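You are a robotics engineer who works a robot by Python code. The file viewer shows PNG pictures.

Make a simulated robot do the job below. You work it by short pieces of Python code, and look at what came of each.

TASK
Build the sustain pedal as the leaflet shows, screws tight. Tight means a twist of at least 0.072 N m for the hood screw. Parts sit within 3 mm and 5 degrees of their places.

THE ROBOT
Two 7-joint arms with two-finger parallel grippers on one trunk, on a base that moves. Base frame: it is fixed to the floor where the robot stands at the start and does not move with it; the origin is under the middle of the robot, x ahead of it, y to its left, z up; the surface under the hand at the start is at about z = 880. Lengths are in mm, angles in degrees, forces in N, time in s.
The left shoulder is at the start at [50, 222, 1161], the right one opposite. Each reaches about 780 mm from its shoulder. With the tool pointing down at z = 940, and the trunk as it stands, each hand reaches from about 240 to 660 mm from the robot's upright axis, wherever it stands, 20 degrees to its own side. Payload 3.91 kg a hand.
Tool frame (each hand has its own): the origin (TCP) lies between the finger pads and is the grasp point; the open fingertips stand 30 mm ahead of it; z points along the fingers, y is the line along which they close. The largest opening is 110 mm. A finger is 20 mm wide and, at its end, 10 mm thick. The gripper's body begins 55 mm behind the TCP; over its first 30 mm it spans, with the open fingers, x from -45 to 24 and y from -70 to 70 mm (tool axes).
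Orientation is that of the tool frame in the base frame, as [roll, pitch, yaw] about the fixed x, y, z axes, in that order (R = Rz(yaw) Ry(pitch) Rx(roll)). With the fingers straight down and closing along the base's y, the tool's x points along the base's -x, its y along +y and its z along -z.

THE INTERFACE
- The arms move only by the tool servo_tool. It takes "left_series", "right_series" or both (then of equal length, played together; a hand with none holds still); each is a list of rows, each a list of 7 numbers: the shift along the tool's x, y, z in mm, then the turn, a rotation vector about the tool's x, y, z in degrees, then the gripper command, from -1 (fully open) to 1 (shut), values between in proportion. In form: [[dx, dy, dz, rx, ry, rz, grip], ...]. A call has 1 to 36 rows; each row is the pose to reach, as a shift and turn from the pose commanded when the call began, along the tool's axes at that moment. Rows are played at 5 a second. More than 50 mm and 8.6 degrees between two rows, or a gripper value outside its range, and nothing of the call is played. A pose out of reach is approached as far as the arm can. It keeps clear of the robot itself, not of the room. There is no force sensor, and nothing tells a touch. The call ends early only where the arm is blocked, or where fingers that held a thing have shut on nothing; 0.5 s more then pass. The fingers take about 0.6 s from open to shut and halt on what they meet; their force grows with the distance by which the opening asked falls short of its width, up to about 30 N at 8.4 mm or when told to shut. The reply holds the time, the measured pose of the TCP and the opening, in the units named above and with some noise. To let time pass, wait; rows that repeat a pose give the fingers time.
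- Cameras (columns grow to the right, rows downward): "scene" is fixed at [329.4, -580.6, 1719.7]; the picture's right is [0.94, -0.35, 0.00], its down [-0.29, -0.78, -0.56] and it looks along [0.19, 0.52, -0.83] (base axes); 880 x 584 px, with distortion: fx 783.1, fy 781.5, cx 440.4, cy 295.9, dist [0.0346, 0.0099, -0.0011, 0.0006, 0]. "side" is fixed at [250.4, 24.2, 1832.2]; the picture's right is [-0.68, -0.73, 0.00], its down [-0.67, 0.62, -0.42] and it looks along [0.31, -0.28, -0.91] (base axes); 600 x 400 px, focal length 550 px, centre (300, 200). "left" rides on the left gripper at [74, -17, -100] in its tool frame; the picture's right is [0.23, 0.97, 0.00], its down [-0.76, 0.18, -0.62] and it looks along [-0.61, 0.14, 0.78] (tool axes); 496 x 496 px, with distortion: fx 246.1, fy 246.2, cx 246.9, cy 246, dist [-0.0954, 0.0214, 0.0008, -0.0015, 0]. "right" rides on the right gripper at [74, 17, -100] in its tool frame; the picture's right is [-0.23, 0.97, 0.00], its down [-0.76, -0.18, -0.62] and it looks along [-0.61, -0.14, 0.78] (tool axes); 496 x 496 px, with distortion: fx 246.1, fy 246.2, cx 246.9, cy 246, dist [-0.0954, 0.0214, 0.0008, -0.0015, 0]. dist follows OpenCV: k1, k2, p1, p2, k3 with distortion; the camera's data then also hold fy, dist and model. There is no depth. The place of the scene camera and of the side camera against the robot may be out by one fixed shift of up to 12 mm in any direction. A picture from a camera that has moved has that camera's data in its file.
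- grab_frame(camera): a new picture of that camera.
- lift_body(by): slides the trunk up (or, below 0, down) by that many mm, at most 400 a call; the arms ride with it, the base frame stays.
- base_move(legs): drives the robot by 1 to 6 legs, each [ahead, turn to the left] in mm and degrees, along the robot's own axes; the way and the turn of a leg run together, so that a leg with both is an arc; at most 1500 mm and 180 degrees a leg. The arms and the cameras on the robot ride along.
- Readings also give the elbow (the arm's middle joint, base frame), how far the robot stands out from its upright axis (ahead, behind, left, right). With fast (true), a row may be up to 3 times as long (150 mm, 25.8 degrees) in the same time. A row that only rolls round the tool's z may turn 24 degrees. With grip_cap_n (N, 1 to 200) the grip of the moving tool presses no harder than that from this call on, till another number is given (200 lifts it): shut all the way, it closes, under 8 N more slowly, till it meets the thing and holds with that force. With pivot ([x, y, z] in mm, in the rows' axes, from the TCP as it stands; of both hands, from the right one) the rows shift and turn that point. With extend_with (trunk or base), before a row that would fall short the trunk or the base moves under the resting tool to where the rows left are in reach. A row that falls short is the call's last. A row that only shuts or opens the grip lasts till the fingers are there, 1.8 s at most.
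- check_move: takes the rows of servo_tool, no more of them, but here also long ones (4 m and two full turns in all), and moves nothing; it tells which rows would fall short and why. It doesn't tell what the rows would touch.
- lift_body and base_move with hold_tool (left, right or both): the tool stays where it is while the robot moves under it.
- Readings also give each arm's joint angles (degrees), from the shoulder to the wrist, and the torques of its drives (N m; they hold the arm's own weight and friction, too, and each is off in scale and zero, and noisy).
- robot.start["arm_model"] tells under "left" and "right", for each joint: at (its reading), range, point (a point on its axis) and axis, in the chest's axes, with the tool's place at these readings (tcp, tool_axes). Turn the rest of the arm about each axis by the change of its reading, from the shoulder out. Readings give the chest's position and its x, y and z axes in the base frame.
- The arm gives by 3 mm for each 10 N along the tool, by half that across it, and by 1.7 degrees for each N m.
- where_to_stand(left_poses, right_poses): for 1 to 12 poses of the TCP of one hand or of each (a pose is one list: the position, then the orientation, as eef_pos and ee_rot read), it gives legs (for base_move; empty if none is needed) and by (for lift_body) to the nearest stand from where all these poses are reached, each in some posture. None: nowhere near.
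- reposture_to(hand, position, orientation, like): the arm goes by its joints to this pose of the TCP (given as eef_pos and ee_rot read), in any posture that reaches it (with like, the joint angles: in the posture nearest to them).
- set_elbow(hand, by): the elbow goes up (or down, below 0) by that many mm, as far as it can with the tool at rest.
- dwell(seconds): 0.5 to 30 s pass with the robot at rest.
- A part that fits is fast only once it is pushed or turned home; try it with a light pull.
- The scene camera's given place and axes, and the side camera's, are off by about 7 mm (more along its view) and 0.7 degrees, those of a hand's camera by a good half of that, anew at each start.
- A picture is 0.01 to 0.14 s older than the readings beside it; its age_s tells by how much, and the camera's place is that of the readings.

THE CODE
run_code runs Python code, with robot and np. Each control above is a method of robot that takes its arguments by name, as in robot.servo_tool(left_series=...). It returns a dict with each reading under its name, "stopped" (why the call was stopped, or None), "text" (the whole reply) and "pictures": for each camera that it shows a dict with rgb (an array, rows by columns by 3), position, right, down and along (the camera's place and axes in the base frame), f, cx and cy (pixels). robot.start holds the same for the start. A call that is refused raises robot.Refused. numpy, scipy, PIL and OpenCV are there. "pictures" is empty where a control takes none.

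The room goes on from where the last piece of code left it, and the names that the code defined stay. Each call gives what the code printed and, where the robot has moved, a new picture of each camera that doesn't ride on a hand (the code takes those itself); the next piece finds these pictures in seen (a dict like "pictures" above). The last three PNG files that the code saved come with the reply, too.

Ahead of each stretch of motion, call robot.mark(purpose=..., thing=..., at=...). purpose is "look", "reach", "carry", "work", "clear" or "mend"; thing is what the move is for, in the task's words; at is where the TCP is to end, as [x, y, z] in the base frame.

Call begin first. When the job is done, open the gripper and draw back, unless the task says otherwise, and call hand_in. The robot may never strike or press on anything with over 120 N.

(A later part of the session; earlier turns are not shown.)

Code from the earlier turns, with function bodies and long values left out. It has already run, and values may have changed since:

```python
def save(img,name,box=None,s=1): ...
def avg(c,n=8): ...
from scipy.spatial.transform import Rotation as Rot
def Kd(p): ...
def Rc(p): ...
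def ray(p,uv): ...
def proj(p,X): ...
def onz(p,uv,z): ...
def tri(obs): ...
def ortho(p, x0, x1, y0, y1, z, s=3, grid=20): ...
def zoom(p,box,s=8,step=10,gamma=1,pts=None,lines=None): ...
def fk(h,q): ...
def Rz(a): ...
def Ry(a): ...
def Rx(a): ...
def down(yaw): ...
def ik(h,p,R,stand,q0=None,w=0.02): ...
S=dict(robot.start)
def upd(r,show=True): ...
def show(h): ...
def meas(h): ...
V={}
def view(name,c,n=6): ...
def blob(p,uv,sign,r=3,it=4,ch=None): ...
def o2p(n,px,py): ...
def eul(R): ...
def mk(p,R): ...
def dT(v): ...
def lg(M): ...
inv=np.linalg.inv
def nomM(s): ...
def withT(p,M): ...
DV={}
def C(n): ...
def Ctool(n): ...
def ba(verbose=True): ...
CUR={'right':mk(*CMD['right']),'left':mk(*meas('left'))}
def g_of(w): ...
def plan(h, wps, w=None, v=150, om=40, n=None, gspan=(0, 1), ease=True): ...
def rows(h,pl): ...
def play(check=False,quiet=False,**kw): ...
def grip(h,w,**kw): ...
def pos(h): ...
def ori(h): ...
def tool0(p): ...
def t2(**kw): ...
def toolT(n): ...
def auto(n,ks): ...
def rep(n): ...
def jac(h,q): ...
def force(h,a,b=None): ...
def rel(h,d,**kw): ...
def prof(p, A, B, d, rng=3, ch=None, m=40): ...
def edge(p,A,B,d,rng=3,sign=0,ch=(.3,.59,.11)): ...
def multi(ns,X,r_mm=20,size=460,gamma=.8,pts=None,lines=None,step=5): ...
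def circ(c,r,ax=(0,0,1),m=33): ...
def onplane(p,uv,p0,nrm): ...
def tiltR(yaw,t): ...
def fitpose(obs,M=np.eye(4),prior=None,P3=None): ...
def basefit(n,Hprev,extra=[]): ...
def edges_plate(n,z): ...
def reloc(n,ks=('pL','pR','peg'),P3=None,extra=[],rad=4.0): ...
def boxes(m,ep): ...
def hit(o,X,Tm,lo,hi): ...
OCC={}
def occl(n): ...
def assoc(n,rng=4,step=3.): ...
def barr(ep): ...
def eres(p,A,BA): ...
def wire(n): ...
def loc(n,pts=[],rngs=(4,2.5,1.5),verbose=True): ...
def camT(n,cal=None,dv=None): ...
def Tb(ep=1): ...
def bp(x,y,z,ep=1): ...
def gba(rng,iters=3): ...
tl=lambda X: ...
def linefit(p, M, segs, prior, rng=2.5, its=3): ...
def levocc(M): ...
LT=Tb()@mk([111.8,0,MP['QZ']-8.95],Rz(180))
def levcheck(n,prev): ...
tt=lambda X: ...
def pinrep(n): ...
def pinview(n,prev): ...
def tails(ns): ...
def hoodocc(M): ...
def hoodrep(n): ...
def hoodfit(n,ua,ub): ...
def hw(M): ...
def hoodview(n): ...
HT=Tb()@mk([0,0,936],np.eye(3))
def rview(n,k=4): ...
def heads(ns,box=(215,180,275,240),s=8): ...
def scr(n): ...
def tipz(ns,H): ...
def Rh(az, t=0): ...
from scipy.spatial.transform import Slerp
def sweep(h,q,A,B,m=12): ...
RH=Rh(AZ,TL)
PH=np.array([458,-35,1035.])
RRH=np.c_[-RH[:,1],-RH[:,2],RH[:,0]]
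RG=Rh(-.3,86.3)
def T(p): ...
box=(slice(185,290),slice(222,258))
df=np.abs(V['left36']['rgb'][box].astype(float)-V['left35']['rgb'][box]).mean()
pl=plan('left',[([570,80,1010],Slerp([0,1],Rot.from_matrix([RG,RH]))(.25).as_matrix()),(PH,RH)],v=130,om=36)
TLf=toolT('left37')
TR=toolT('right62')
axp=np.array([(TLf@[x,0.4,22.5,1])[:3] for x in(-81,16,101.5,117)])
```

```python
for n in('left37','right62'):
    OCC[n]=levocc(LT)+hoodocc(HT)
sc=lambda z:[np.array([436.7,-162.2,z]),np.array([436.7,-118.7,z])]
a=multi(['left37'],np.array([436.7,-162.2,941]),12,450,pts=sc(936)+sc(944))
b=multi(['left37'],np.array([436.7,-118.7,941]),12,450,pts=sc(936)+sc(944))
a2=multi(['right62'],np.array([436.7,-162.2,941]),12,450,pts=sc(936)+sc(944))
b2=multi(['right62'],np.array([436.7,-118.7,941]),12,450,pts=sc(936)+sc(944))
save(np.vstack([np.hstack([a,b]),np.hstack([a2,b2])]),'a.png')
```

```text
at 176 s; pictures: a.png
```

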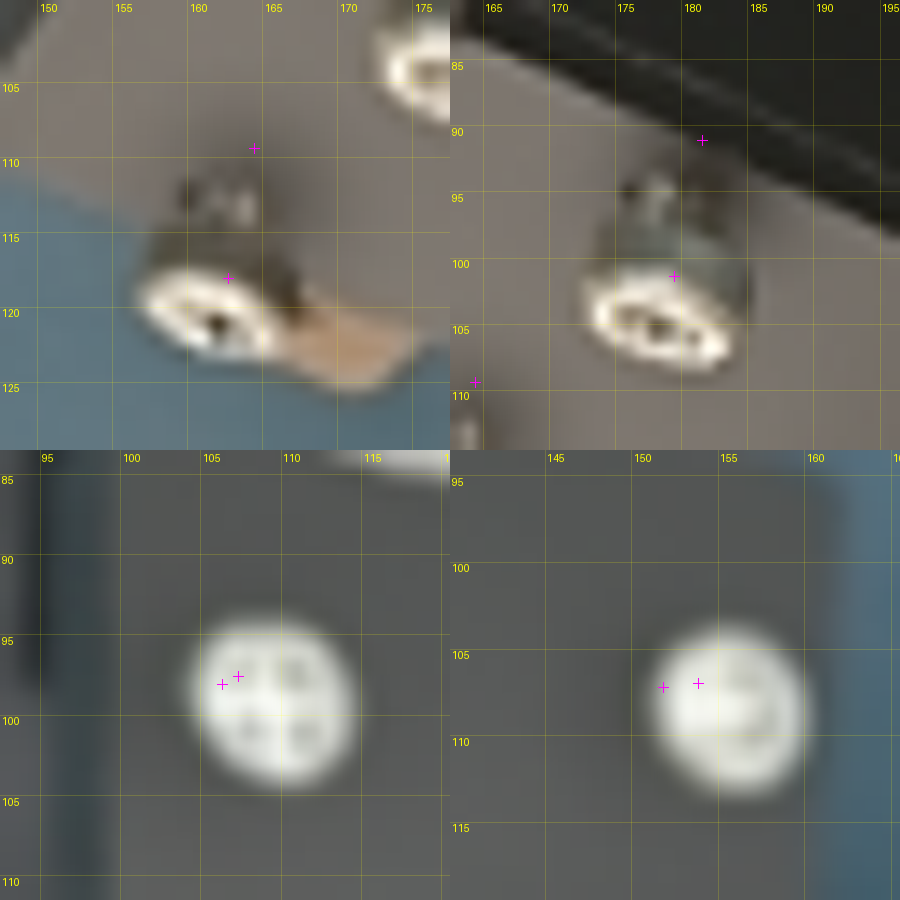

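```python
for n,uv in(('left37',[(161.7,120.3),(177.9,104.8)]),('right62',[(109.4,99.1),(155.7,108.4)])):
    loc(n,pts=[(X,np.array(u),1.0) for X,u in zip(sc(943.5),uv)]);rep(n)
t2(left37=(161.7,120.3),right62=(109.4,99.1)); t2(left37=(177.9,104.8),right62=(155.7,108.4))
TLf=toolT('left37'); TR=toolT('right62')
axp=np.array([(TLf@[x,0.4,22.5,1])[:3] for x in(-81,16,101.5,117)])
print((inv(TR)@np.c_[axp,np.ones(4)].T).T)
a=multi(['left37'],np.array([436.7,-140,930]),50,800,pts=sc(936)+sc(943.5))
save(a,'a.png')
save(zoom(V['right62'],(180,110,320,260),6,10,.7,pts=proj(C('right62'),axp),lines=[proj(C('right62'),circ((TLf@[x,.4,22.5,1])[:3],15.3,TLf[:3,0])) for x in(-70,-35)]),'b.png')
```

```text
left37 65 rms 0.6 dv [ 3.32  1.02 -0.64 -0.01  0.26 -0.02]
left37 BA [ 457.85  -35.24 1033.61] [-179.99   54.83  118.14] -meas [-0.75  0.06 -1.59] -cam [-0.97  1.66 -2.84] -cmd [-0.15 -0.24 -1.39]
right62 73 rms 0.63 dv [ 1.54 -1.73  0.36  0.08  0.07  0.05]
right62 BA [ 503.95 -123.71 1137.52] [ 145.07   -0.11 -152.04] -meas [-0.25 -2.41 -1.88] -cam [-1.96 -2.36 -0.33] -cmd [-0.75 -0.89 -1.18]
[ 436.6  -162.52  942.21] [ 0.1  0.  -0.  -0.1]
[ 436.63 -118.96  942.77] [ 0.1  0.  -0.  -0.1]
[[ -1.45  -0.55  61.41   1.  ]
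 [ -1.44  -0.14 158.41   1.  ]
 [ -1.43   0.22 243.9    1.  ]
 [ -1.43   0.29 259.4    1.  ]]
at 176 s; pictures: a.png, b.png
```

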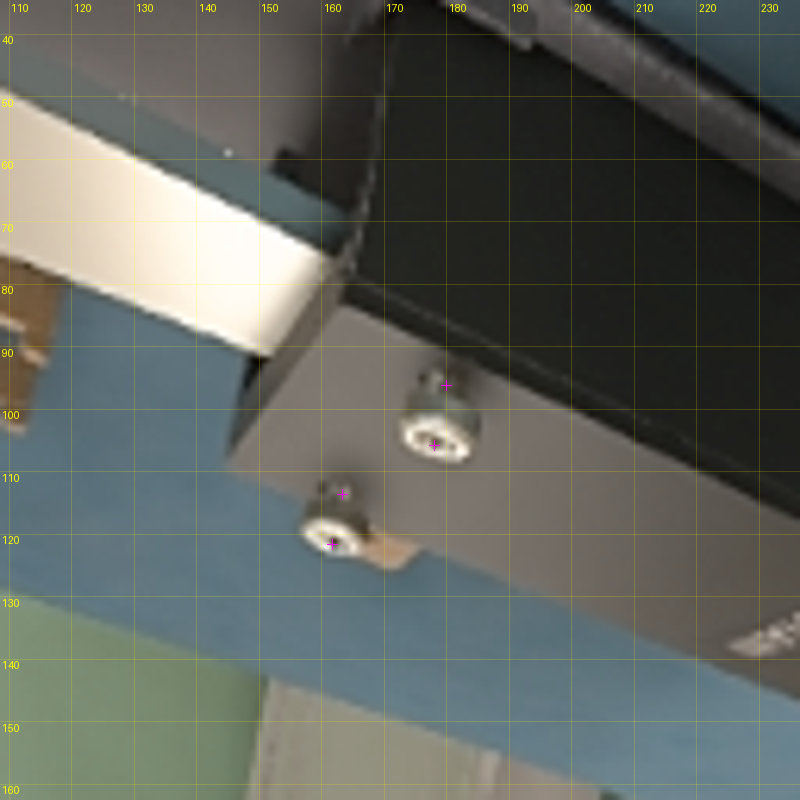

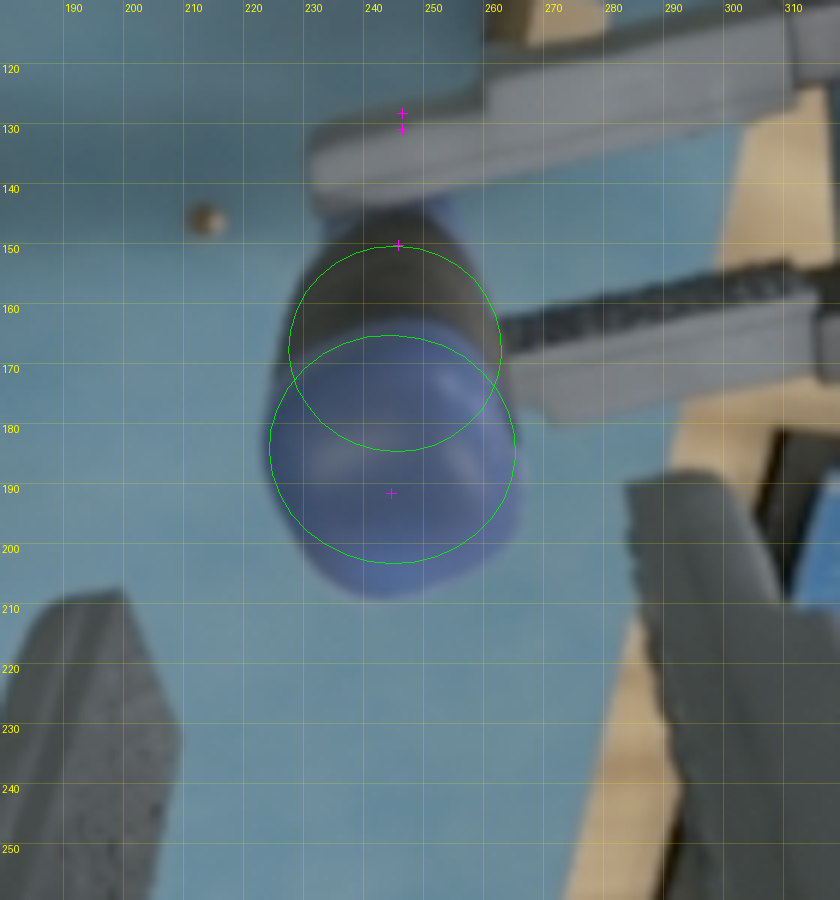

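```python
PRG=pos('right')+RRH@[-1.3,-.4,91]
robot.mark(purpose='reach',thing='screwdriver',at=PRG.tolist())
s0=dict(S)
play(right=plan('right',[(PRG,None)],v=80))
print(force('right',s0),force('left',s0))
view('left38','left',6); view('right63','right',6)
OCC['right63']=OCC['right62'];DV['right63']=DV['right62'].copy();loc('right63');rep('right63')
TR=toolT('right63');print((inv(TR)@np.c_[axp,np.ones(4)].T).T)
save(np.hstack([zoom(V[k],(0,0,496,496),1.5,0,.8) for k in('left38','right63')]),'a.png')
c=Ctool('right63')
save(zoom(V['right63'],(170,120,330,310),5,10,.7,pts=proj(c,[[0,0,z] for z in(67,153,168)]),lines=[proj(c,circ([0,0,z],15.3)) for z in(-15,0,20)]),'b.png')
```

```text
right t 178.4 pos [479.3, -76.4, 1063.4] rot [145.0, 0.0, -152.1] w 48.9 
  q [87.1, 22.2, -74.4, 78.8, -62.7, 90.7, -156.5] tq [11.43, 0.4, 4.92, 0.2, 0.58, -0.18, -0.03] chest [43.7, -3.4, 1161.8]
  meas-cmd [-2.2   0.02 -0.53] [-0.   0.  -0.1]
[ 0.13 -0.15  0.85] [ 0.32 -0.82 -0.59]
right63 69 rms 0.27 dv [ 1.8  -2.31 -0.8   0.02  0.13  0.09]
right63 BA [ 480.28  -79.37 1062.77] [ 145.02   -0.18 -152.04] -meas [ 0.98 -2.97 -0.63] -cam [-1.95 -2.73  0.21] -cmd [-1.22 -2.95 -1.16]
[[ -1.39   1.08 -28.66   1.  ]
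 [ -1.47   1.39  68.34   1.  ]
 [ -1.53   1.67 153.84   1.  ]
 [ -1.55   1.72 169.34   1.  ]]
at 178 s; pictures: scene, side, a.png, b.png
```

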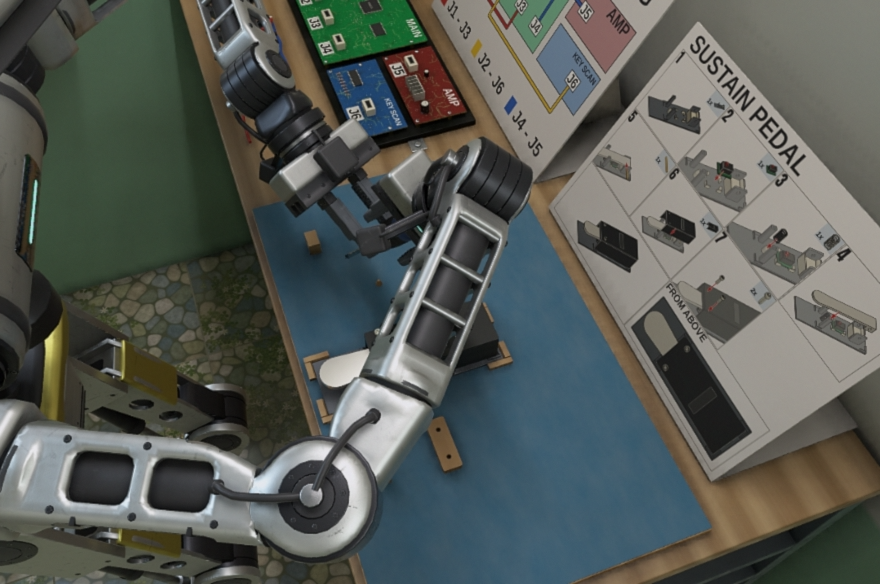

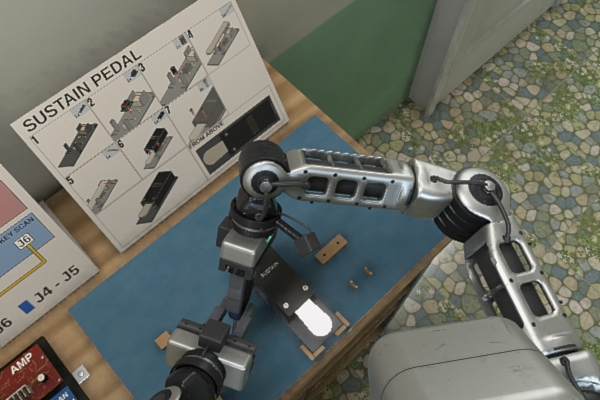

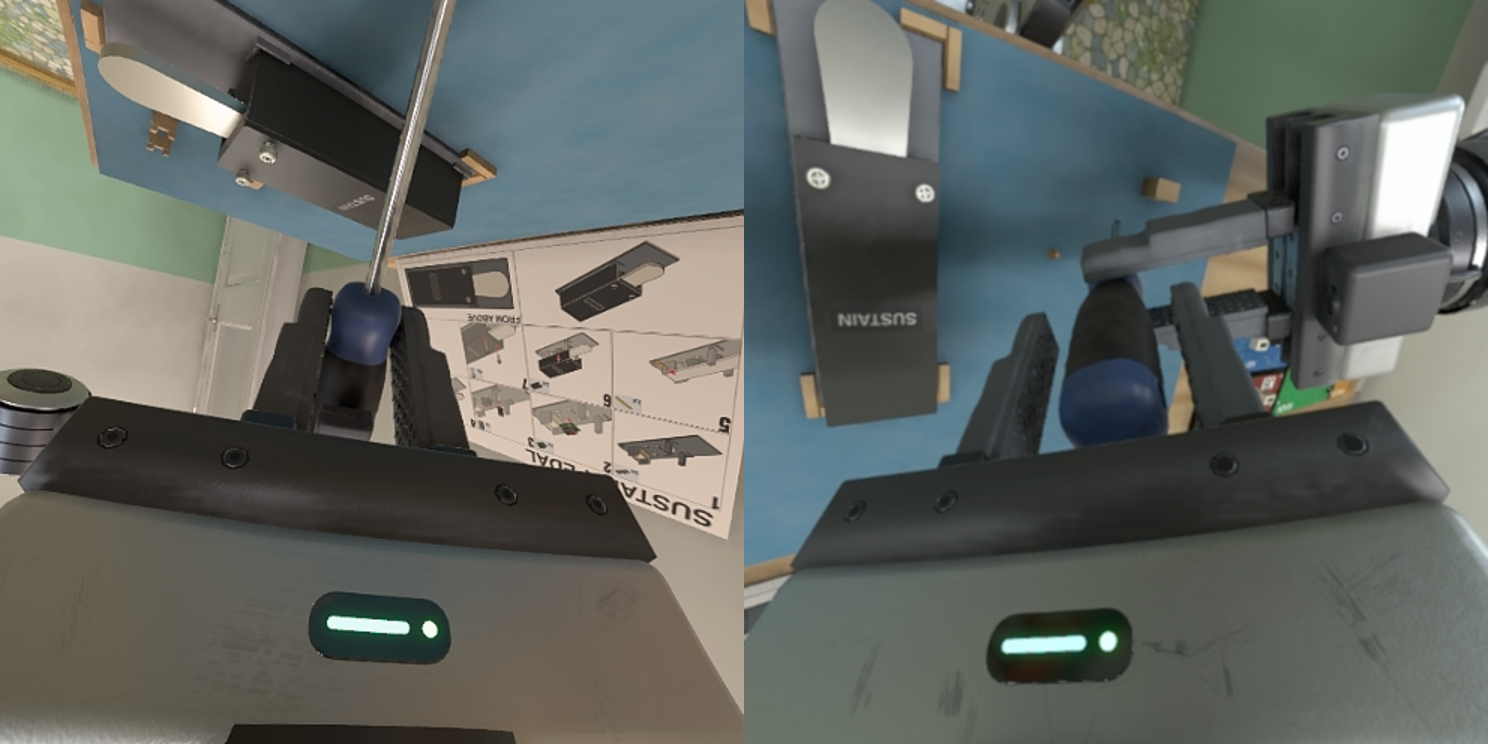

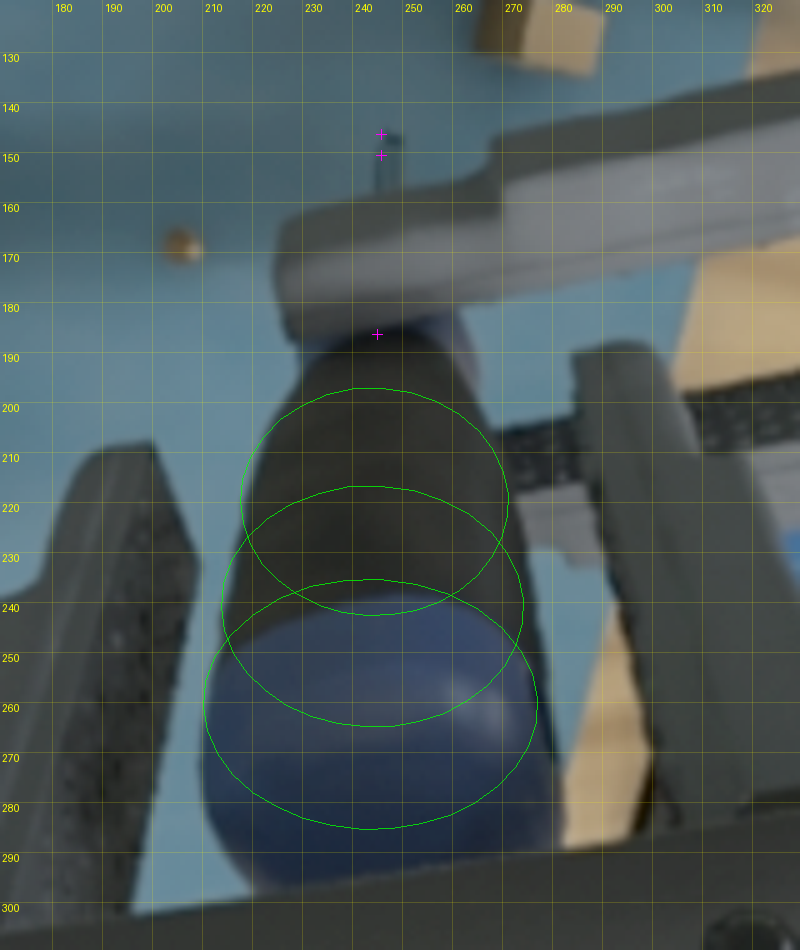

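```python
s0=dict(S)
pr=plan('right',[(pos('right')+RRH@[-1.3,1.0,1],None)],w=36,n=2)
play(right=pr+[(pr[-1][0],1.0)],grip_cap_n=12)
print(force('right',s0),force('left',s0),S['left_width'])
view('left39','left',6); view('right64','right',6)
c=Ctool('right64')
save(np.hstack([zoom(V[k],(170,120,330,310),4,10,.7,pts=proj(c,[[0,0,z] for z in(67,153,168)]),lines=[proj(c,circ([0,0,z],15.3)) for z in(-15,0,20)]) for k in('right63','right64')]),'b.png')
save(np.hstack([zoom(V[k],(170,0,330,300),3,20,.7,pts=proj(Ctool(k),[[x,0,22.5] for x in (16,40,80)])) for k in('left38','left39')]),'a.png')
```

```text
right t 180.2 pos [480.3, -75.1, 1062.3] rot [144.9, -0.2, -152.0] w 29.3 
  q [87.1, 21.8, -74.3, 78.3, -62.8, 90.7, -156.6] tq [11.3, 0.48, 4.82, 0.14, 0.32, -0.25, 0.03] chest [43.7, -3.5, 1161.8]
  meas-cmd [-1.69 -0.52 -1.38] [-0.01  0.22 -0.  ]
[ 0.98 -0.09 -0.75] [-1.17  0.73  0.84] 26.4
at 180 s; pictures: scene, side, b.png, a.png
```

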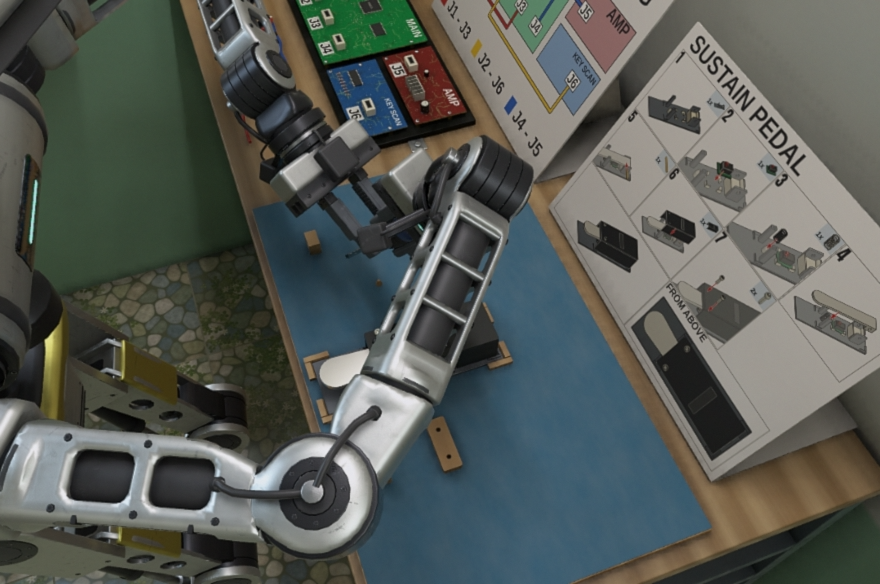

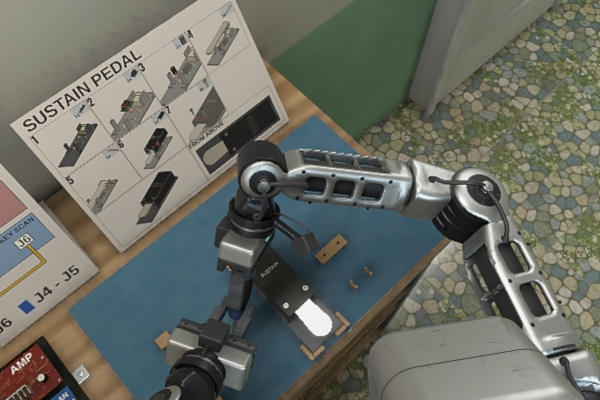

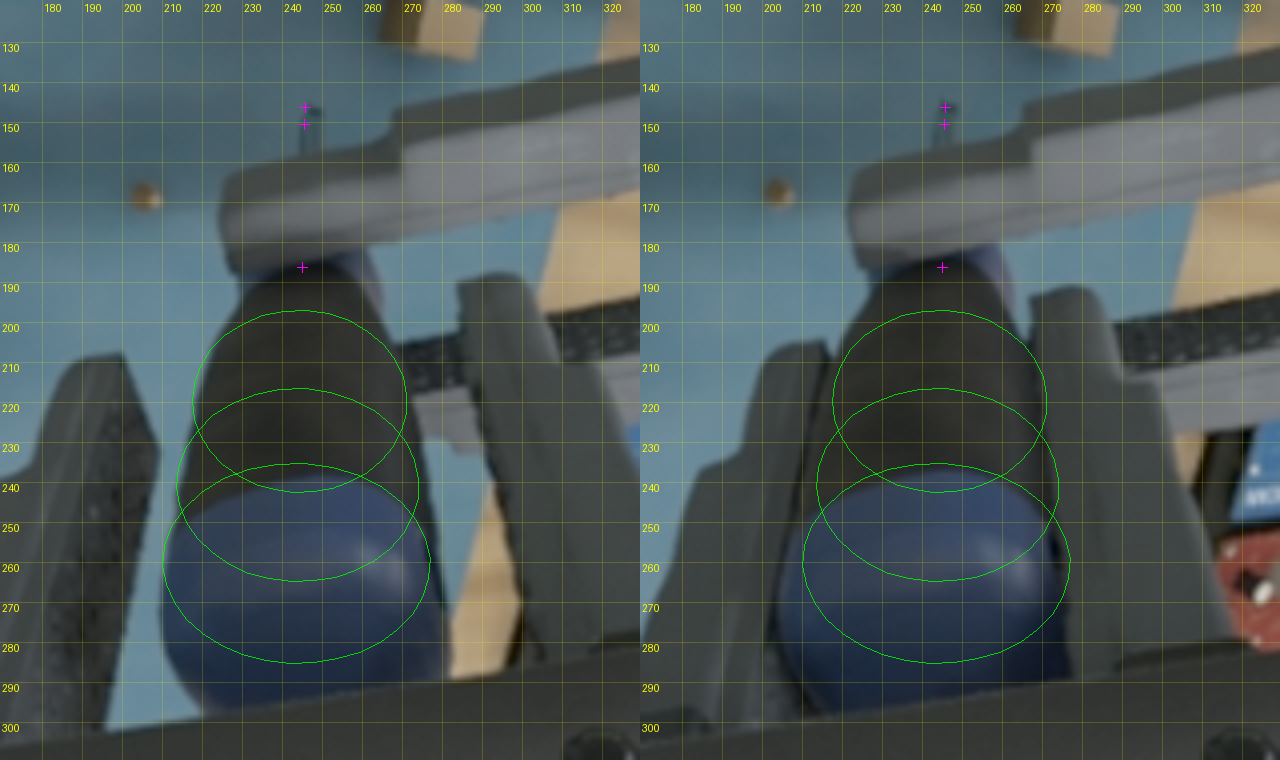

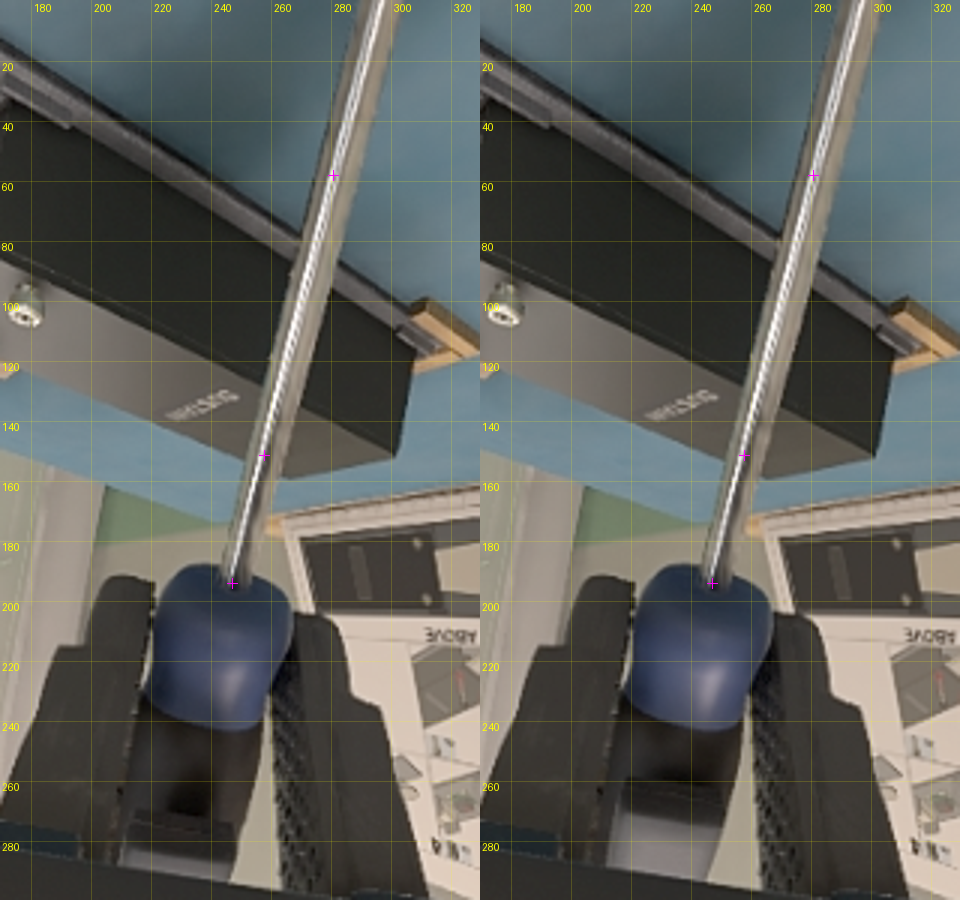

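```python
robot.mark(purpose='clear',thing='screwdriver',at=pos('left').tolist())
HAND_R=CUR['right'].copy(); HAND_L=CUR['left'].copy()
grip('left',50)
print(S['right_width'])
view('left40','left',6); view('right65','right',6)
save(np.hstack([zoom(V[k],(170,120,330,310),4,10,.7,pts=proj(c,[[0,0,z] for z in(67,153,168)]),lines=[proj(c,circ([0,0,z],15.3)) for z in(-15,0,20)]) for k in('right64','right65')]),'b.png')
save(np.hstack([zoom(V[k],(170,0,330,300),3,20,.7,pts=proj(Ctool(k),[[x,0,22.5] for x in (16,40,80)])) for k in('left39','left40')]),'a.png')
P1=np.array([437.7,-118.0,1121.]); Y0=228
sl=Slerp([0,1],Rot.from_matrix([RRH,down(Y0)]))
pr=plan('right',[(pos('right')+[2,-26,22],sl(.2).as_matrix()),(P1,down(Y0))],v=70,om=25)
for M,g_ in pr:
    L=inv(CUR['left'])@M; s_=-L[0,3]/L[0,2]
    print((M@[0,0,168,1])[:3].round(0),'axis at left fingers',(L@[0,0,s_,1])[:3].round(0),round(s_))
```

```text
left t 180.8 pos [459.6, -34.5, 1034.9] rot [179.9, 55.0, 117.7] w 50.6 
  q [96.6, 48.7, -101.3, 130.1, -129.0, 37.0, -131.4] tq [8.97, -1.22, 5.73, -0.27, -0.21, -0.47, -0.01] chest [43.7, -3.5, 1161.8]
  meas-cmd [ 1.6  0.5 -0.1] [ 0.03 -0.05 -0.22]
29.3
[438.   6. 927.] axis at left fingers [ 0.  1. 23.] 54
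[440.  -9. 931.] axis at left fingers [ 0. -2. 29.] 65
[443. -26. 936.] axis at left fingers [ 0. -8. 36.] 78
[446. -40. 938.] axis at left fingers [  0. -11.  42.] 87
[448. -55. 940.] axis at left fingers [  0. -16.  48.] 96
[449. -69. 942.] axis at left fingers [  0. -22.  55.] 104
[448. -83. 944.] axis at left fingers [  0. -30.  61.] 111
[446. -96. 947.] axis at left fingers [  0. -38.  67.] 118
[ 442. -108.  950.] axis at left fingers [  0. -48.  73.] 125
[ 439. -116.  952.] axis at left fingers [  0. -55.  77.] 129
[ 438. -118.  953.] axis at left fingers [  0. -57.  78.] 131
at 181 s; pictures: scene, side, b.png, a.png
```

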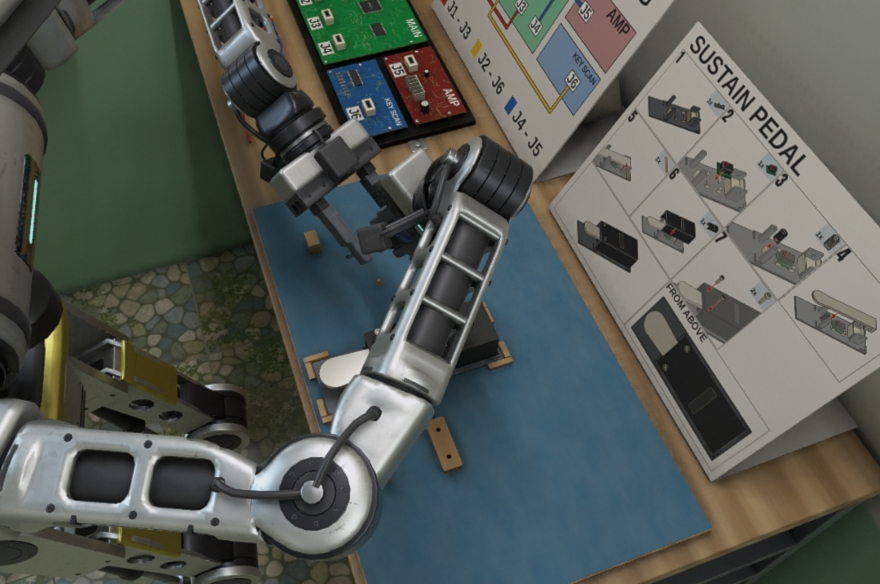

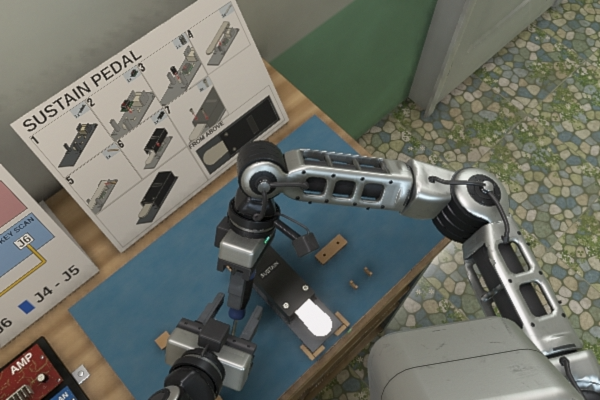

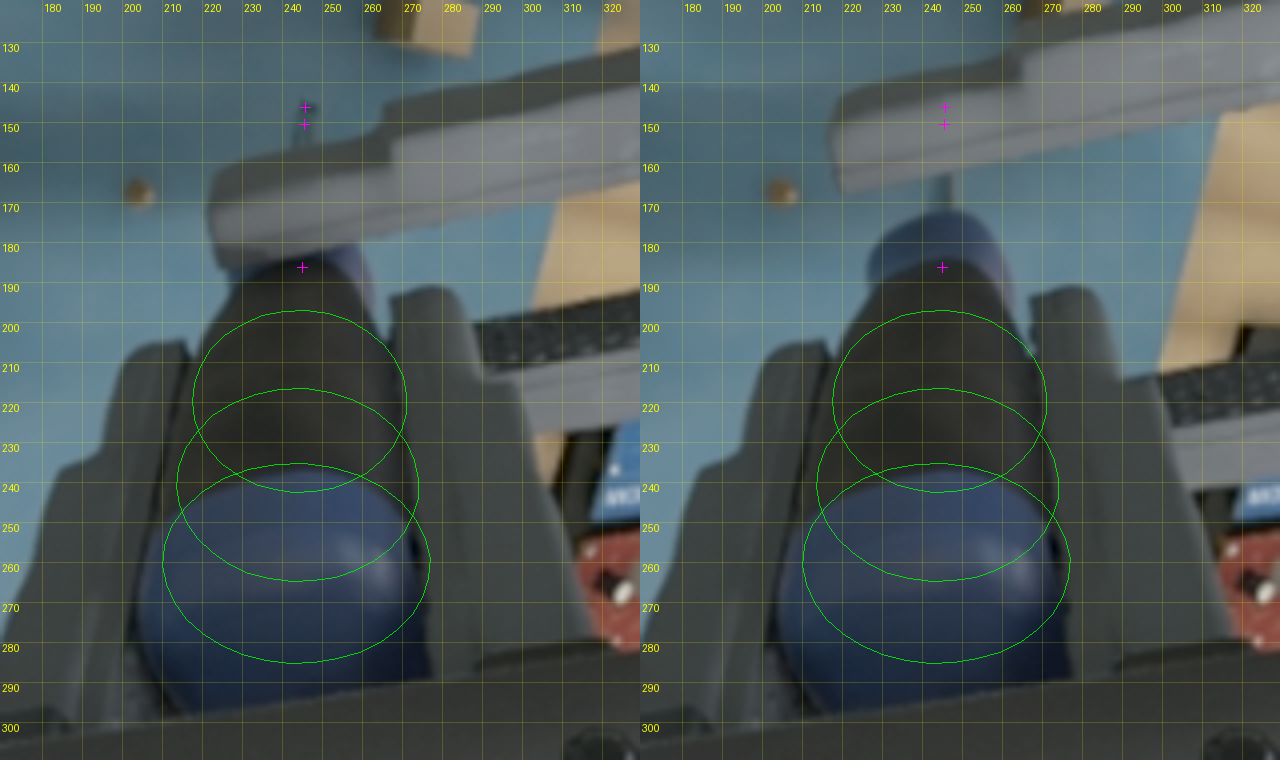

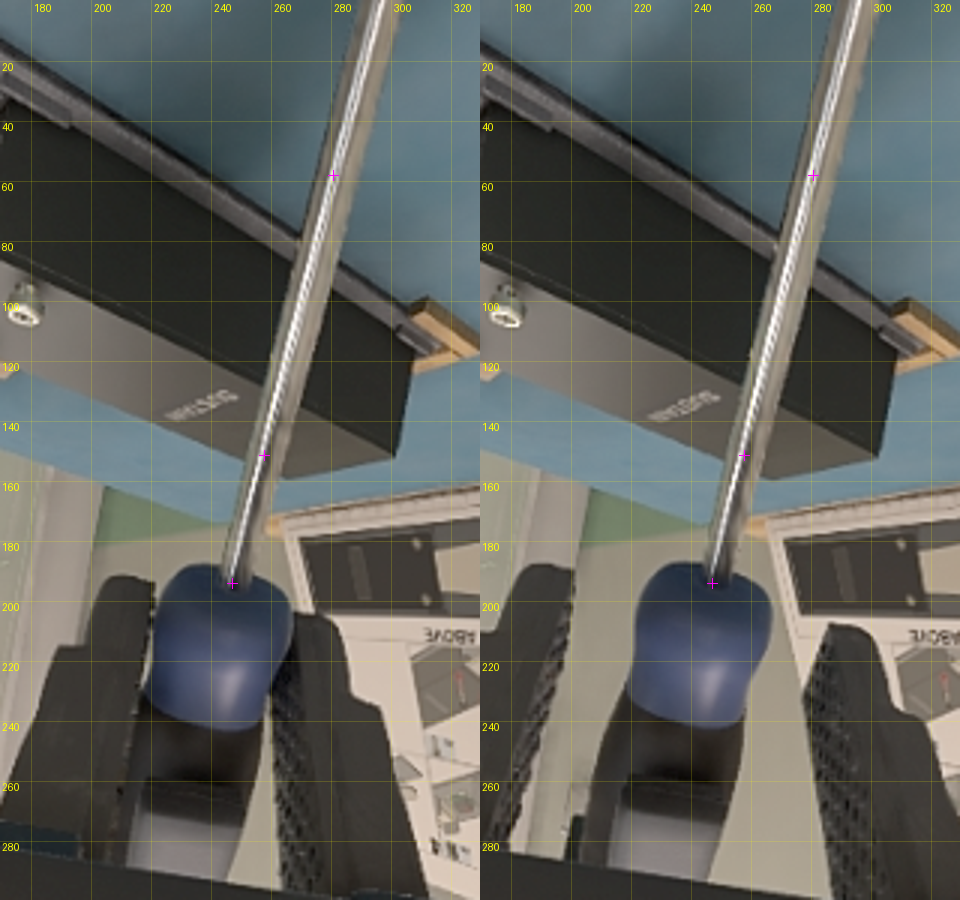

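```python
pr=plan('right',[(pos('right')+[10,-27,30],sl(.2).as_matrix()),([452,-114,1117],sl(.75).as_matrix()),(P1,down(Y0))],v=70,om=25)
for M,g_ in pr:
    L=inv(CUR['left'])@M; s_=-L[0,3]/L[0,2]
    print((M@[0,0,168,1])[:3].round(0),'axis at left fingers',(L@[0,0,s_,1])[:3].round(0),round(s_))
robot.mark(purpose='carry',thing='screwdriver',at=P1.tolist())
play(right=pr)
view('left41','left',10); view('right66','right',10); view('scene56','scene',6); view('side56','side',6)
OCC['left41']=OCC['right66']=OCC['right62']
DV['left41']=DV['left37'].copy(); loc('left41'); rep('left41')
DV['right66']=DV['right63'].copy(); loc('right66'); rep('right66')
save(np.hstack([zoom(V[k],(0,0,496,496),1.5,0,.8) for k in('left41','right66')]),'a.png')
TR=toolT('right66'); tp=[(TR@[0,0,z,1])[:3] for z in (168,153)]
H1=np.array([436.63,-118.96,942.7]); H2=np.array([436.6,-162.5,942.4])
save(multi(['left41','right66','scene56'],H1+[0,0,8],20,500,pts=tp+[H1]),'b.png')
```

```text
[439.   7. 928.] axis at left fingers [ 0.  3. 23.] 54
[444.  -5. 933.] axis at left fingers [ 0.  3. 27.] 66
[449. -20. 940.] axis at left fingers [ 0.  0. 33.] 80
[452. -32. 945.] axis at left fingers [ 0. -2. 38.] 90
[453. -45. 946.] axis at left fingers [ 0. -7. 43.] 98
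[450. -58. 948.] axis at left fingers [  0. -16.  48.] 104
[445. -71. 949.] axis at left fingers [  0. -27.  51.] 109
[439. -83. 950.] axis at left fingers [  0. -38.  55.] 114
[437. -95. 951.] axis at left fingers [  0. -46.  61.] 119
[ 437. -107.  952.] axis at left fingers [  0. -52.  69.] 125
[ 437. -115.  953.] axis at left fingers [  0. -56.  76.] 129
[ 438. -118.  953.] axis at left fingers [  0. -57.  78.] 131
right t 183.5 pos [438.2, -118.6, 1122.6] rot [179.7, 0.1, -131.7] w 29.3 
  q [104.4, 23.3, -79.2, 96.0, -74.4, 104.4, -160.6] tq [10.7, 0.2, 4.77, -1.55, 0.01, 0.05, -0.04] chest [43.7, -3.5, 1161.2]
  meas-cmd [ 0.5 -0.6  1.6] [0.27 0.16 0.3 ]
left41 54 rms 0.4 dv [ 3.7   0.68 -0.38 -0.01  0.14  0.06]
left41 BA [ 457.93  -35.05 1033.14] [179.9   54.87 117.77] -meas [-1.77 -0.45 -1.76] -cam [-0.58  1.5  -3.86] -cmd [-0.07 -0.05 -1.86]
right66 129 rms 0.42 dv [ 1.64 -0.14  0.02 -0.07  0.01  0.03]
right66 BA [ 437.49 -119.52 1121.42] [ 179.74    0.06 -131.91] -meas [-0.71 -0.92 -1.18] -cam [-3.14 -1.69  1.41] -cmd [-0.21 -1.52  0.42]
at 184 s; pictures: scene, side, a.png, b.png
```

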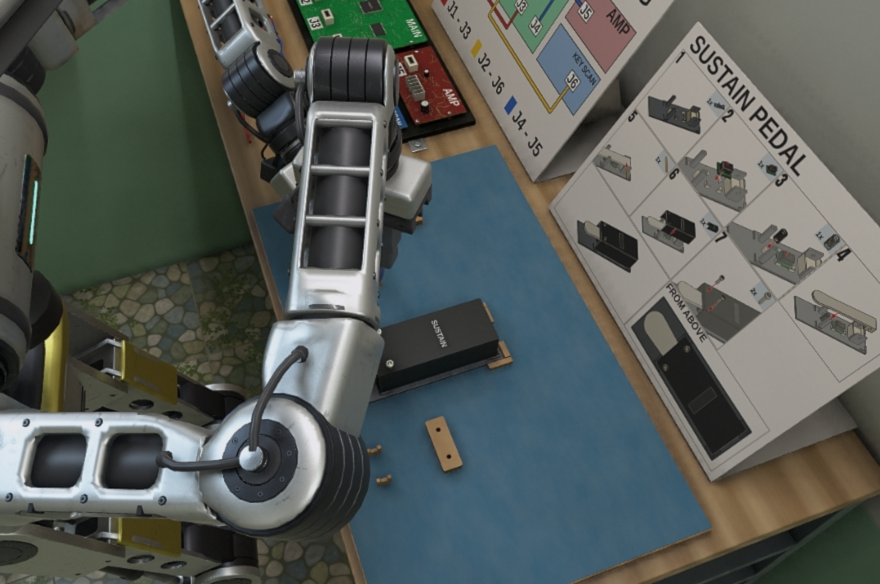

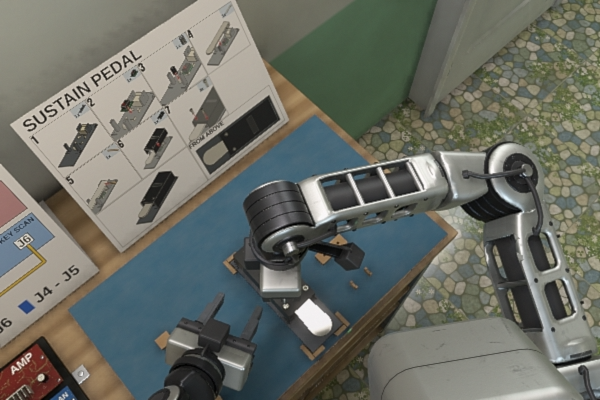

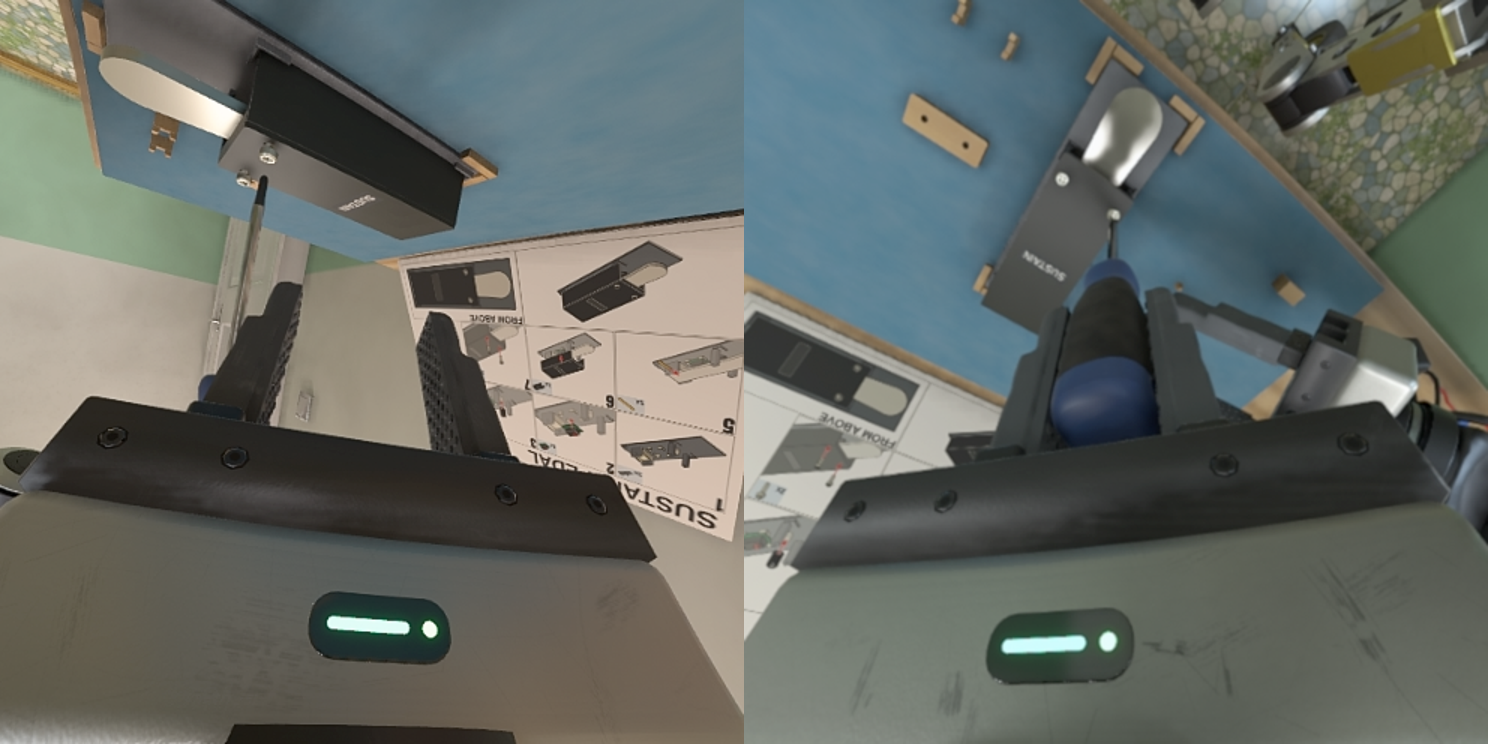

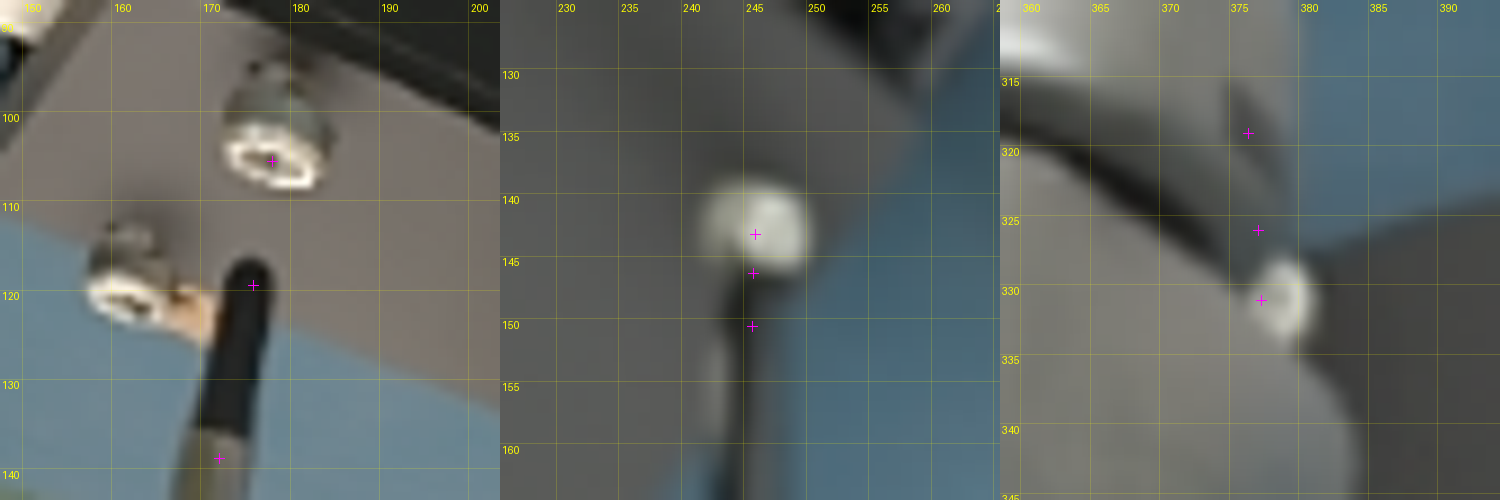

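```python
TIP=np.array([.5,-.3,170.4])
print((TR@np.r_[TIP,1])[:3]-H1)
def enh(im,lo=.45):
    g=im.astype(float); m=g.max(); return np.clip((g/m-lo)/(1-lo)*255,0,255).astype(np.uint8)
rows_=[]
for Hh in(H1,H2):
    rows_.append(np.hstack([enh(ortho(C(n),Hh[0]-7,Hh[0]+7,Hh[1]-7,Hh[1]+7,Hh[2],22,0)[:300,:300],.3) for n in('right61','right62','right63','right65','right66')]))
save(np.vstack(rows_),'a.png')
save(np.hstack([zoom(V['left41'],(160,108,190,148),20,5,.45),zoom(V['left33'],(262,8,292,48),20,5,.6)]),'b.png')
```

```text
[ 0.29 -0.48  8.32]
at 184 s; pictures: a.png, b.png
```

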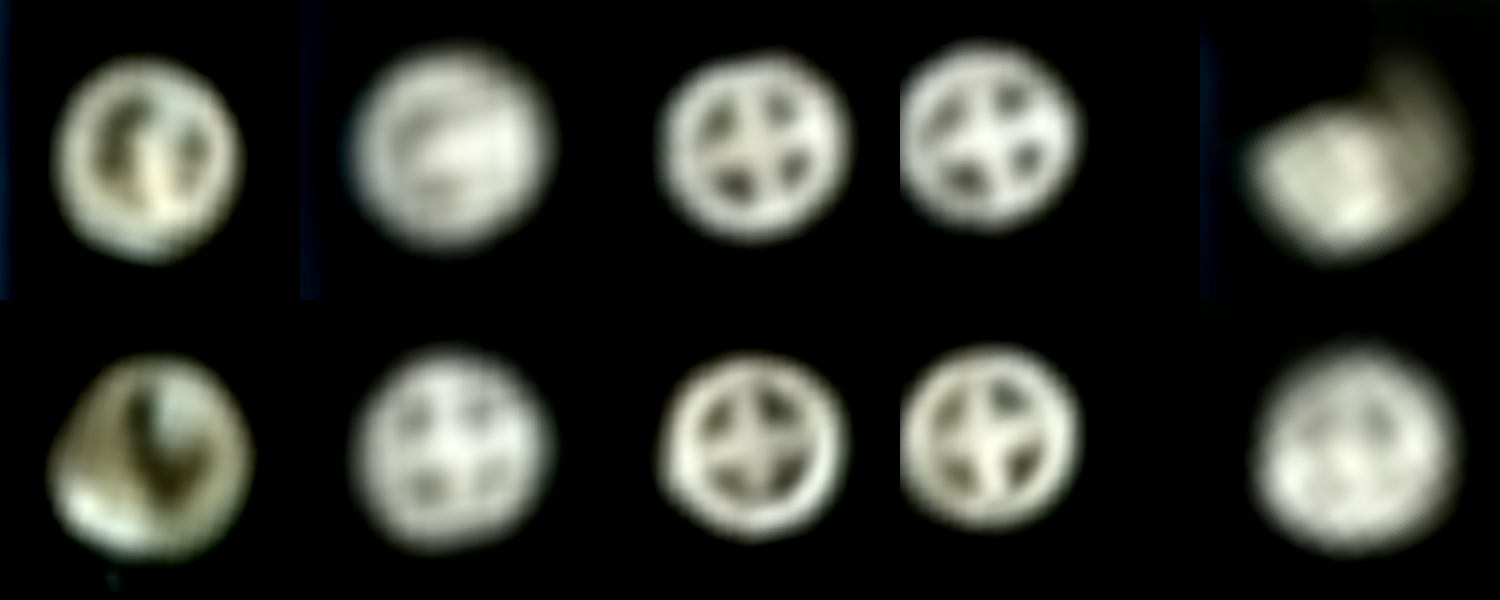

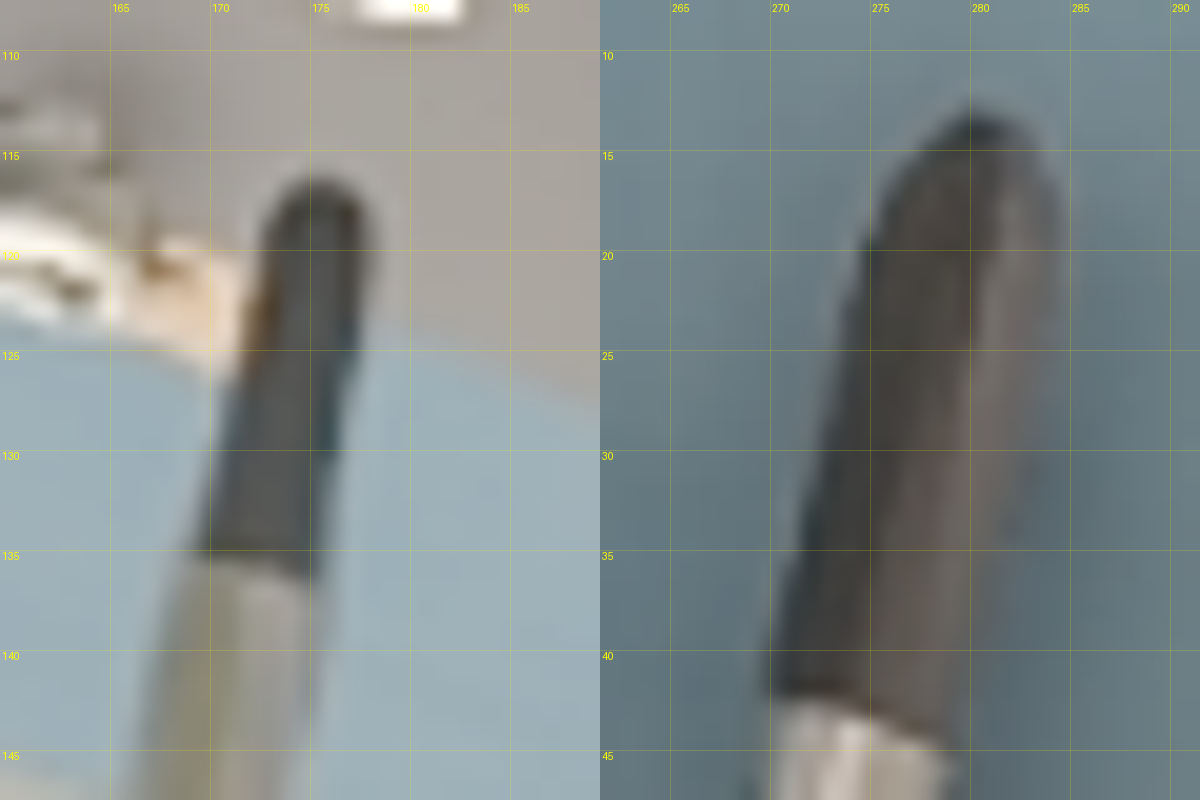

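```python
def rd(n=8):
    # averaged readings while standing still
    rs=[robot.grab_frame(camera='side') for i in range(n)]; o=dict(S)
    for k in('right_joint torques','right_joint angles','right_eef_pos','right_width'):
        if k in rs[0]: o[k]=np.mean([r[k] for r in rs],0)
    return o
r=robot.grab_frame(camera='side'); print([k for k in r])
SF=rd(); print(SF['right_joint torques'])
robot.mark(purpose='work',thing='hood screw',at=(pos('right')+[-.3,.5,-11]).tolist())
rel('right',np.array([-.3,.5,-9.3]),v=14)
s1=rd(); print(force('right',SF,s1),s1['right_joint torques'])
NV=[42,67]
def look(Hh,k=6,r=14):
    a,b='left%d'%NV[0],'right%d'%NV[1]
    view(a,'left',k); view(b,'right',k); OCC[a]=OCC[b]=OCC['right62']
    DV[a]=DV['left41'].copy(); loc(a,verbose=False)
    DV[b]=np.zeros(6); loc(b,verbose=False)
    TR=toolT(b); print(b,'tool',TR[:3,3],np.round(eul(TR[:3,:3]),2),'tip-head',(TR@np.r_[TIP,1])[:3]-Hh)
    NV[0]+=1;NV[1]+=1
    return multi([a,b],Hh+[0,0,3],r,500,gamma=.7,pts=[(TR@np.r_[TIP-[0,0,z],1])[:3] for z in (0,15.3)],lines=[[Hh-[0,0,6.7],Hh+[0,0,25]],circ(Hh,4.2)])
save(look(H1),'a.png')
```

```text
['stopped', 'text', 'taken', 'pictures']
[10.7, 0.2, 4.77, -1.55, 0.01, 0.05, -0.04]
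right t 184.8 pos [438.1, -116.8, 1112.1] rot [179.7, 0.0, -131.8] w 29.3 
  q [103.3, 23.4, -79.7, 96.9, -75.3, 103.5, -160.0] tq [9.78, 0.55, 4.82, -1.06, 0.01, -0.04, -0.05] chest [43.7, -3.5, 1161.2]
  meas-cmd [0.7 0.7 0.4] [0.2  0.22 0.2 ]
[-0.06  0.48 -0.89] [9.78, 0.55, 4.82, -1.06, 0.01, -0.04, -0.05]
right67 tool [ 436.92 -118.15 1111.69] [ 179.76    0.05 -131.98] tip-head [-0.27  0.82 -1.41]
at 185 s; pictures: scene, side, a.png
```

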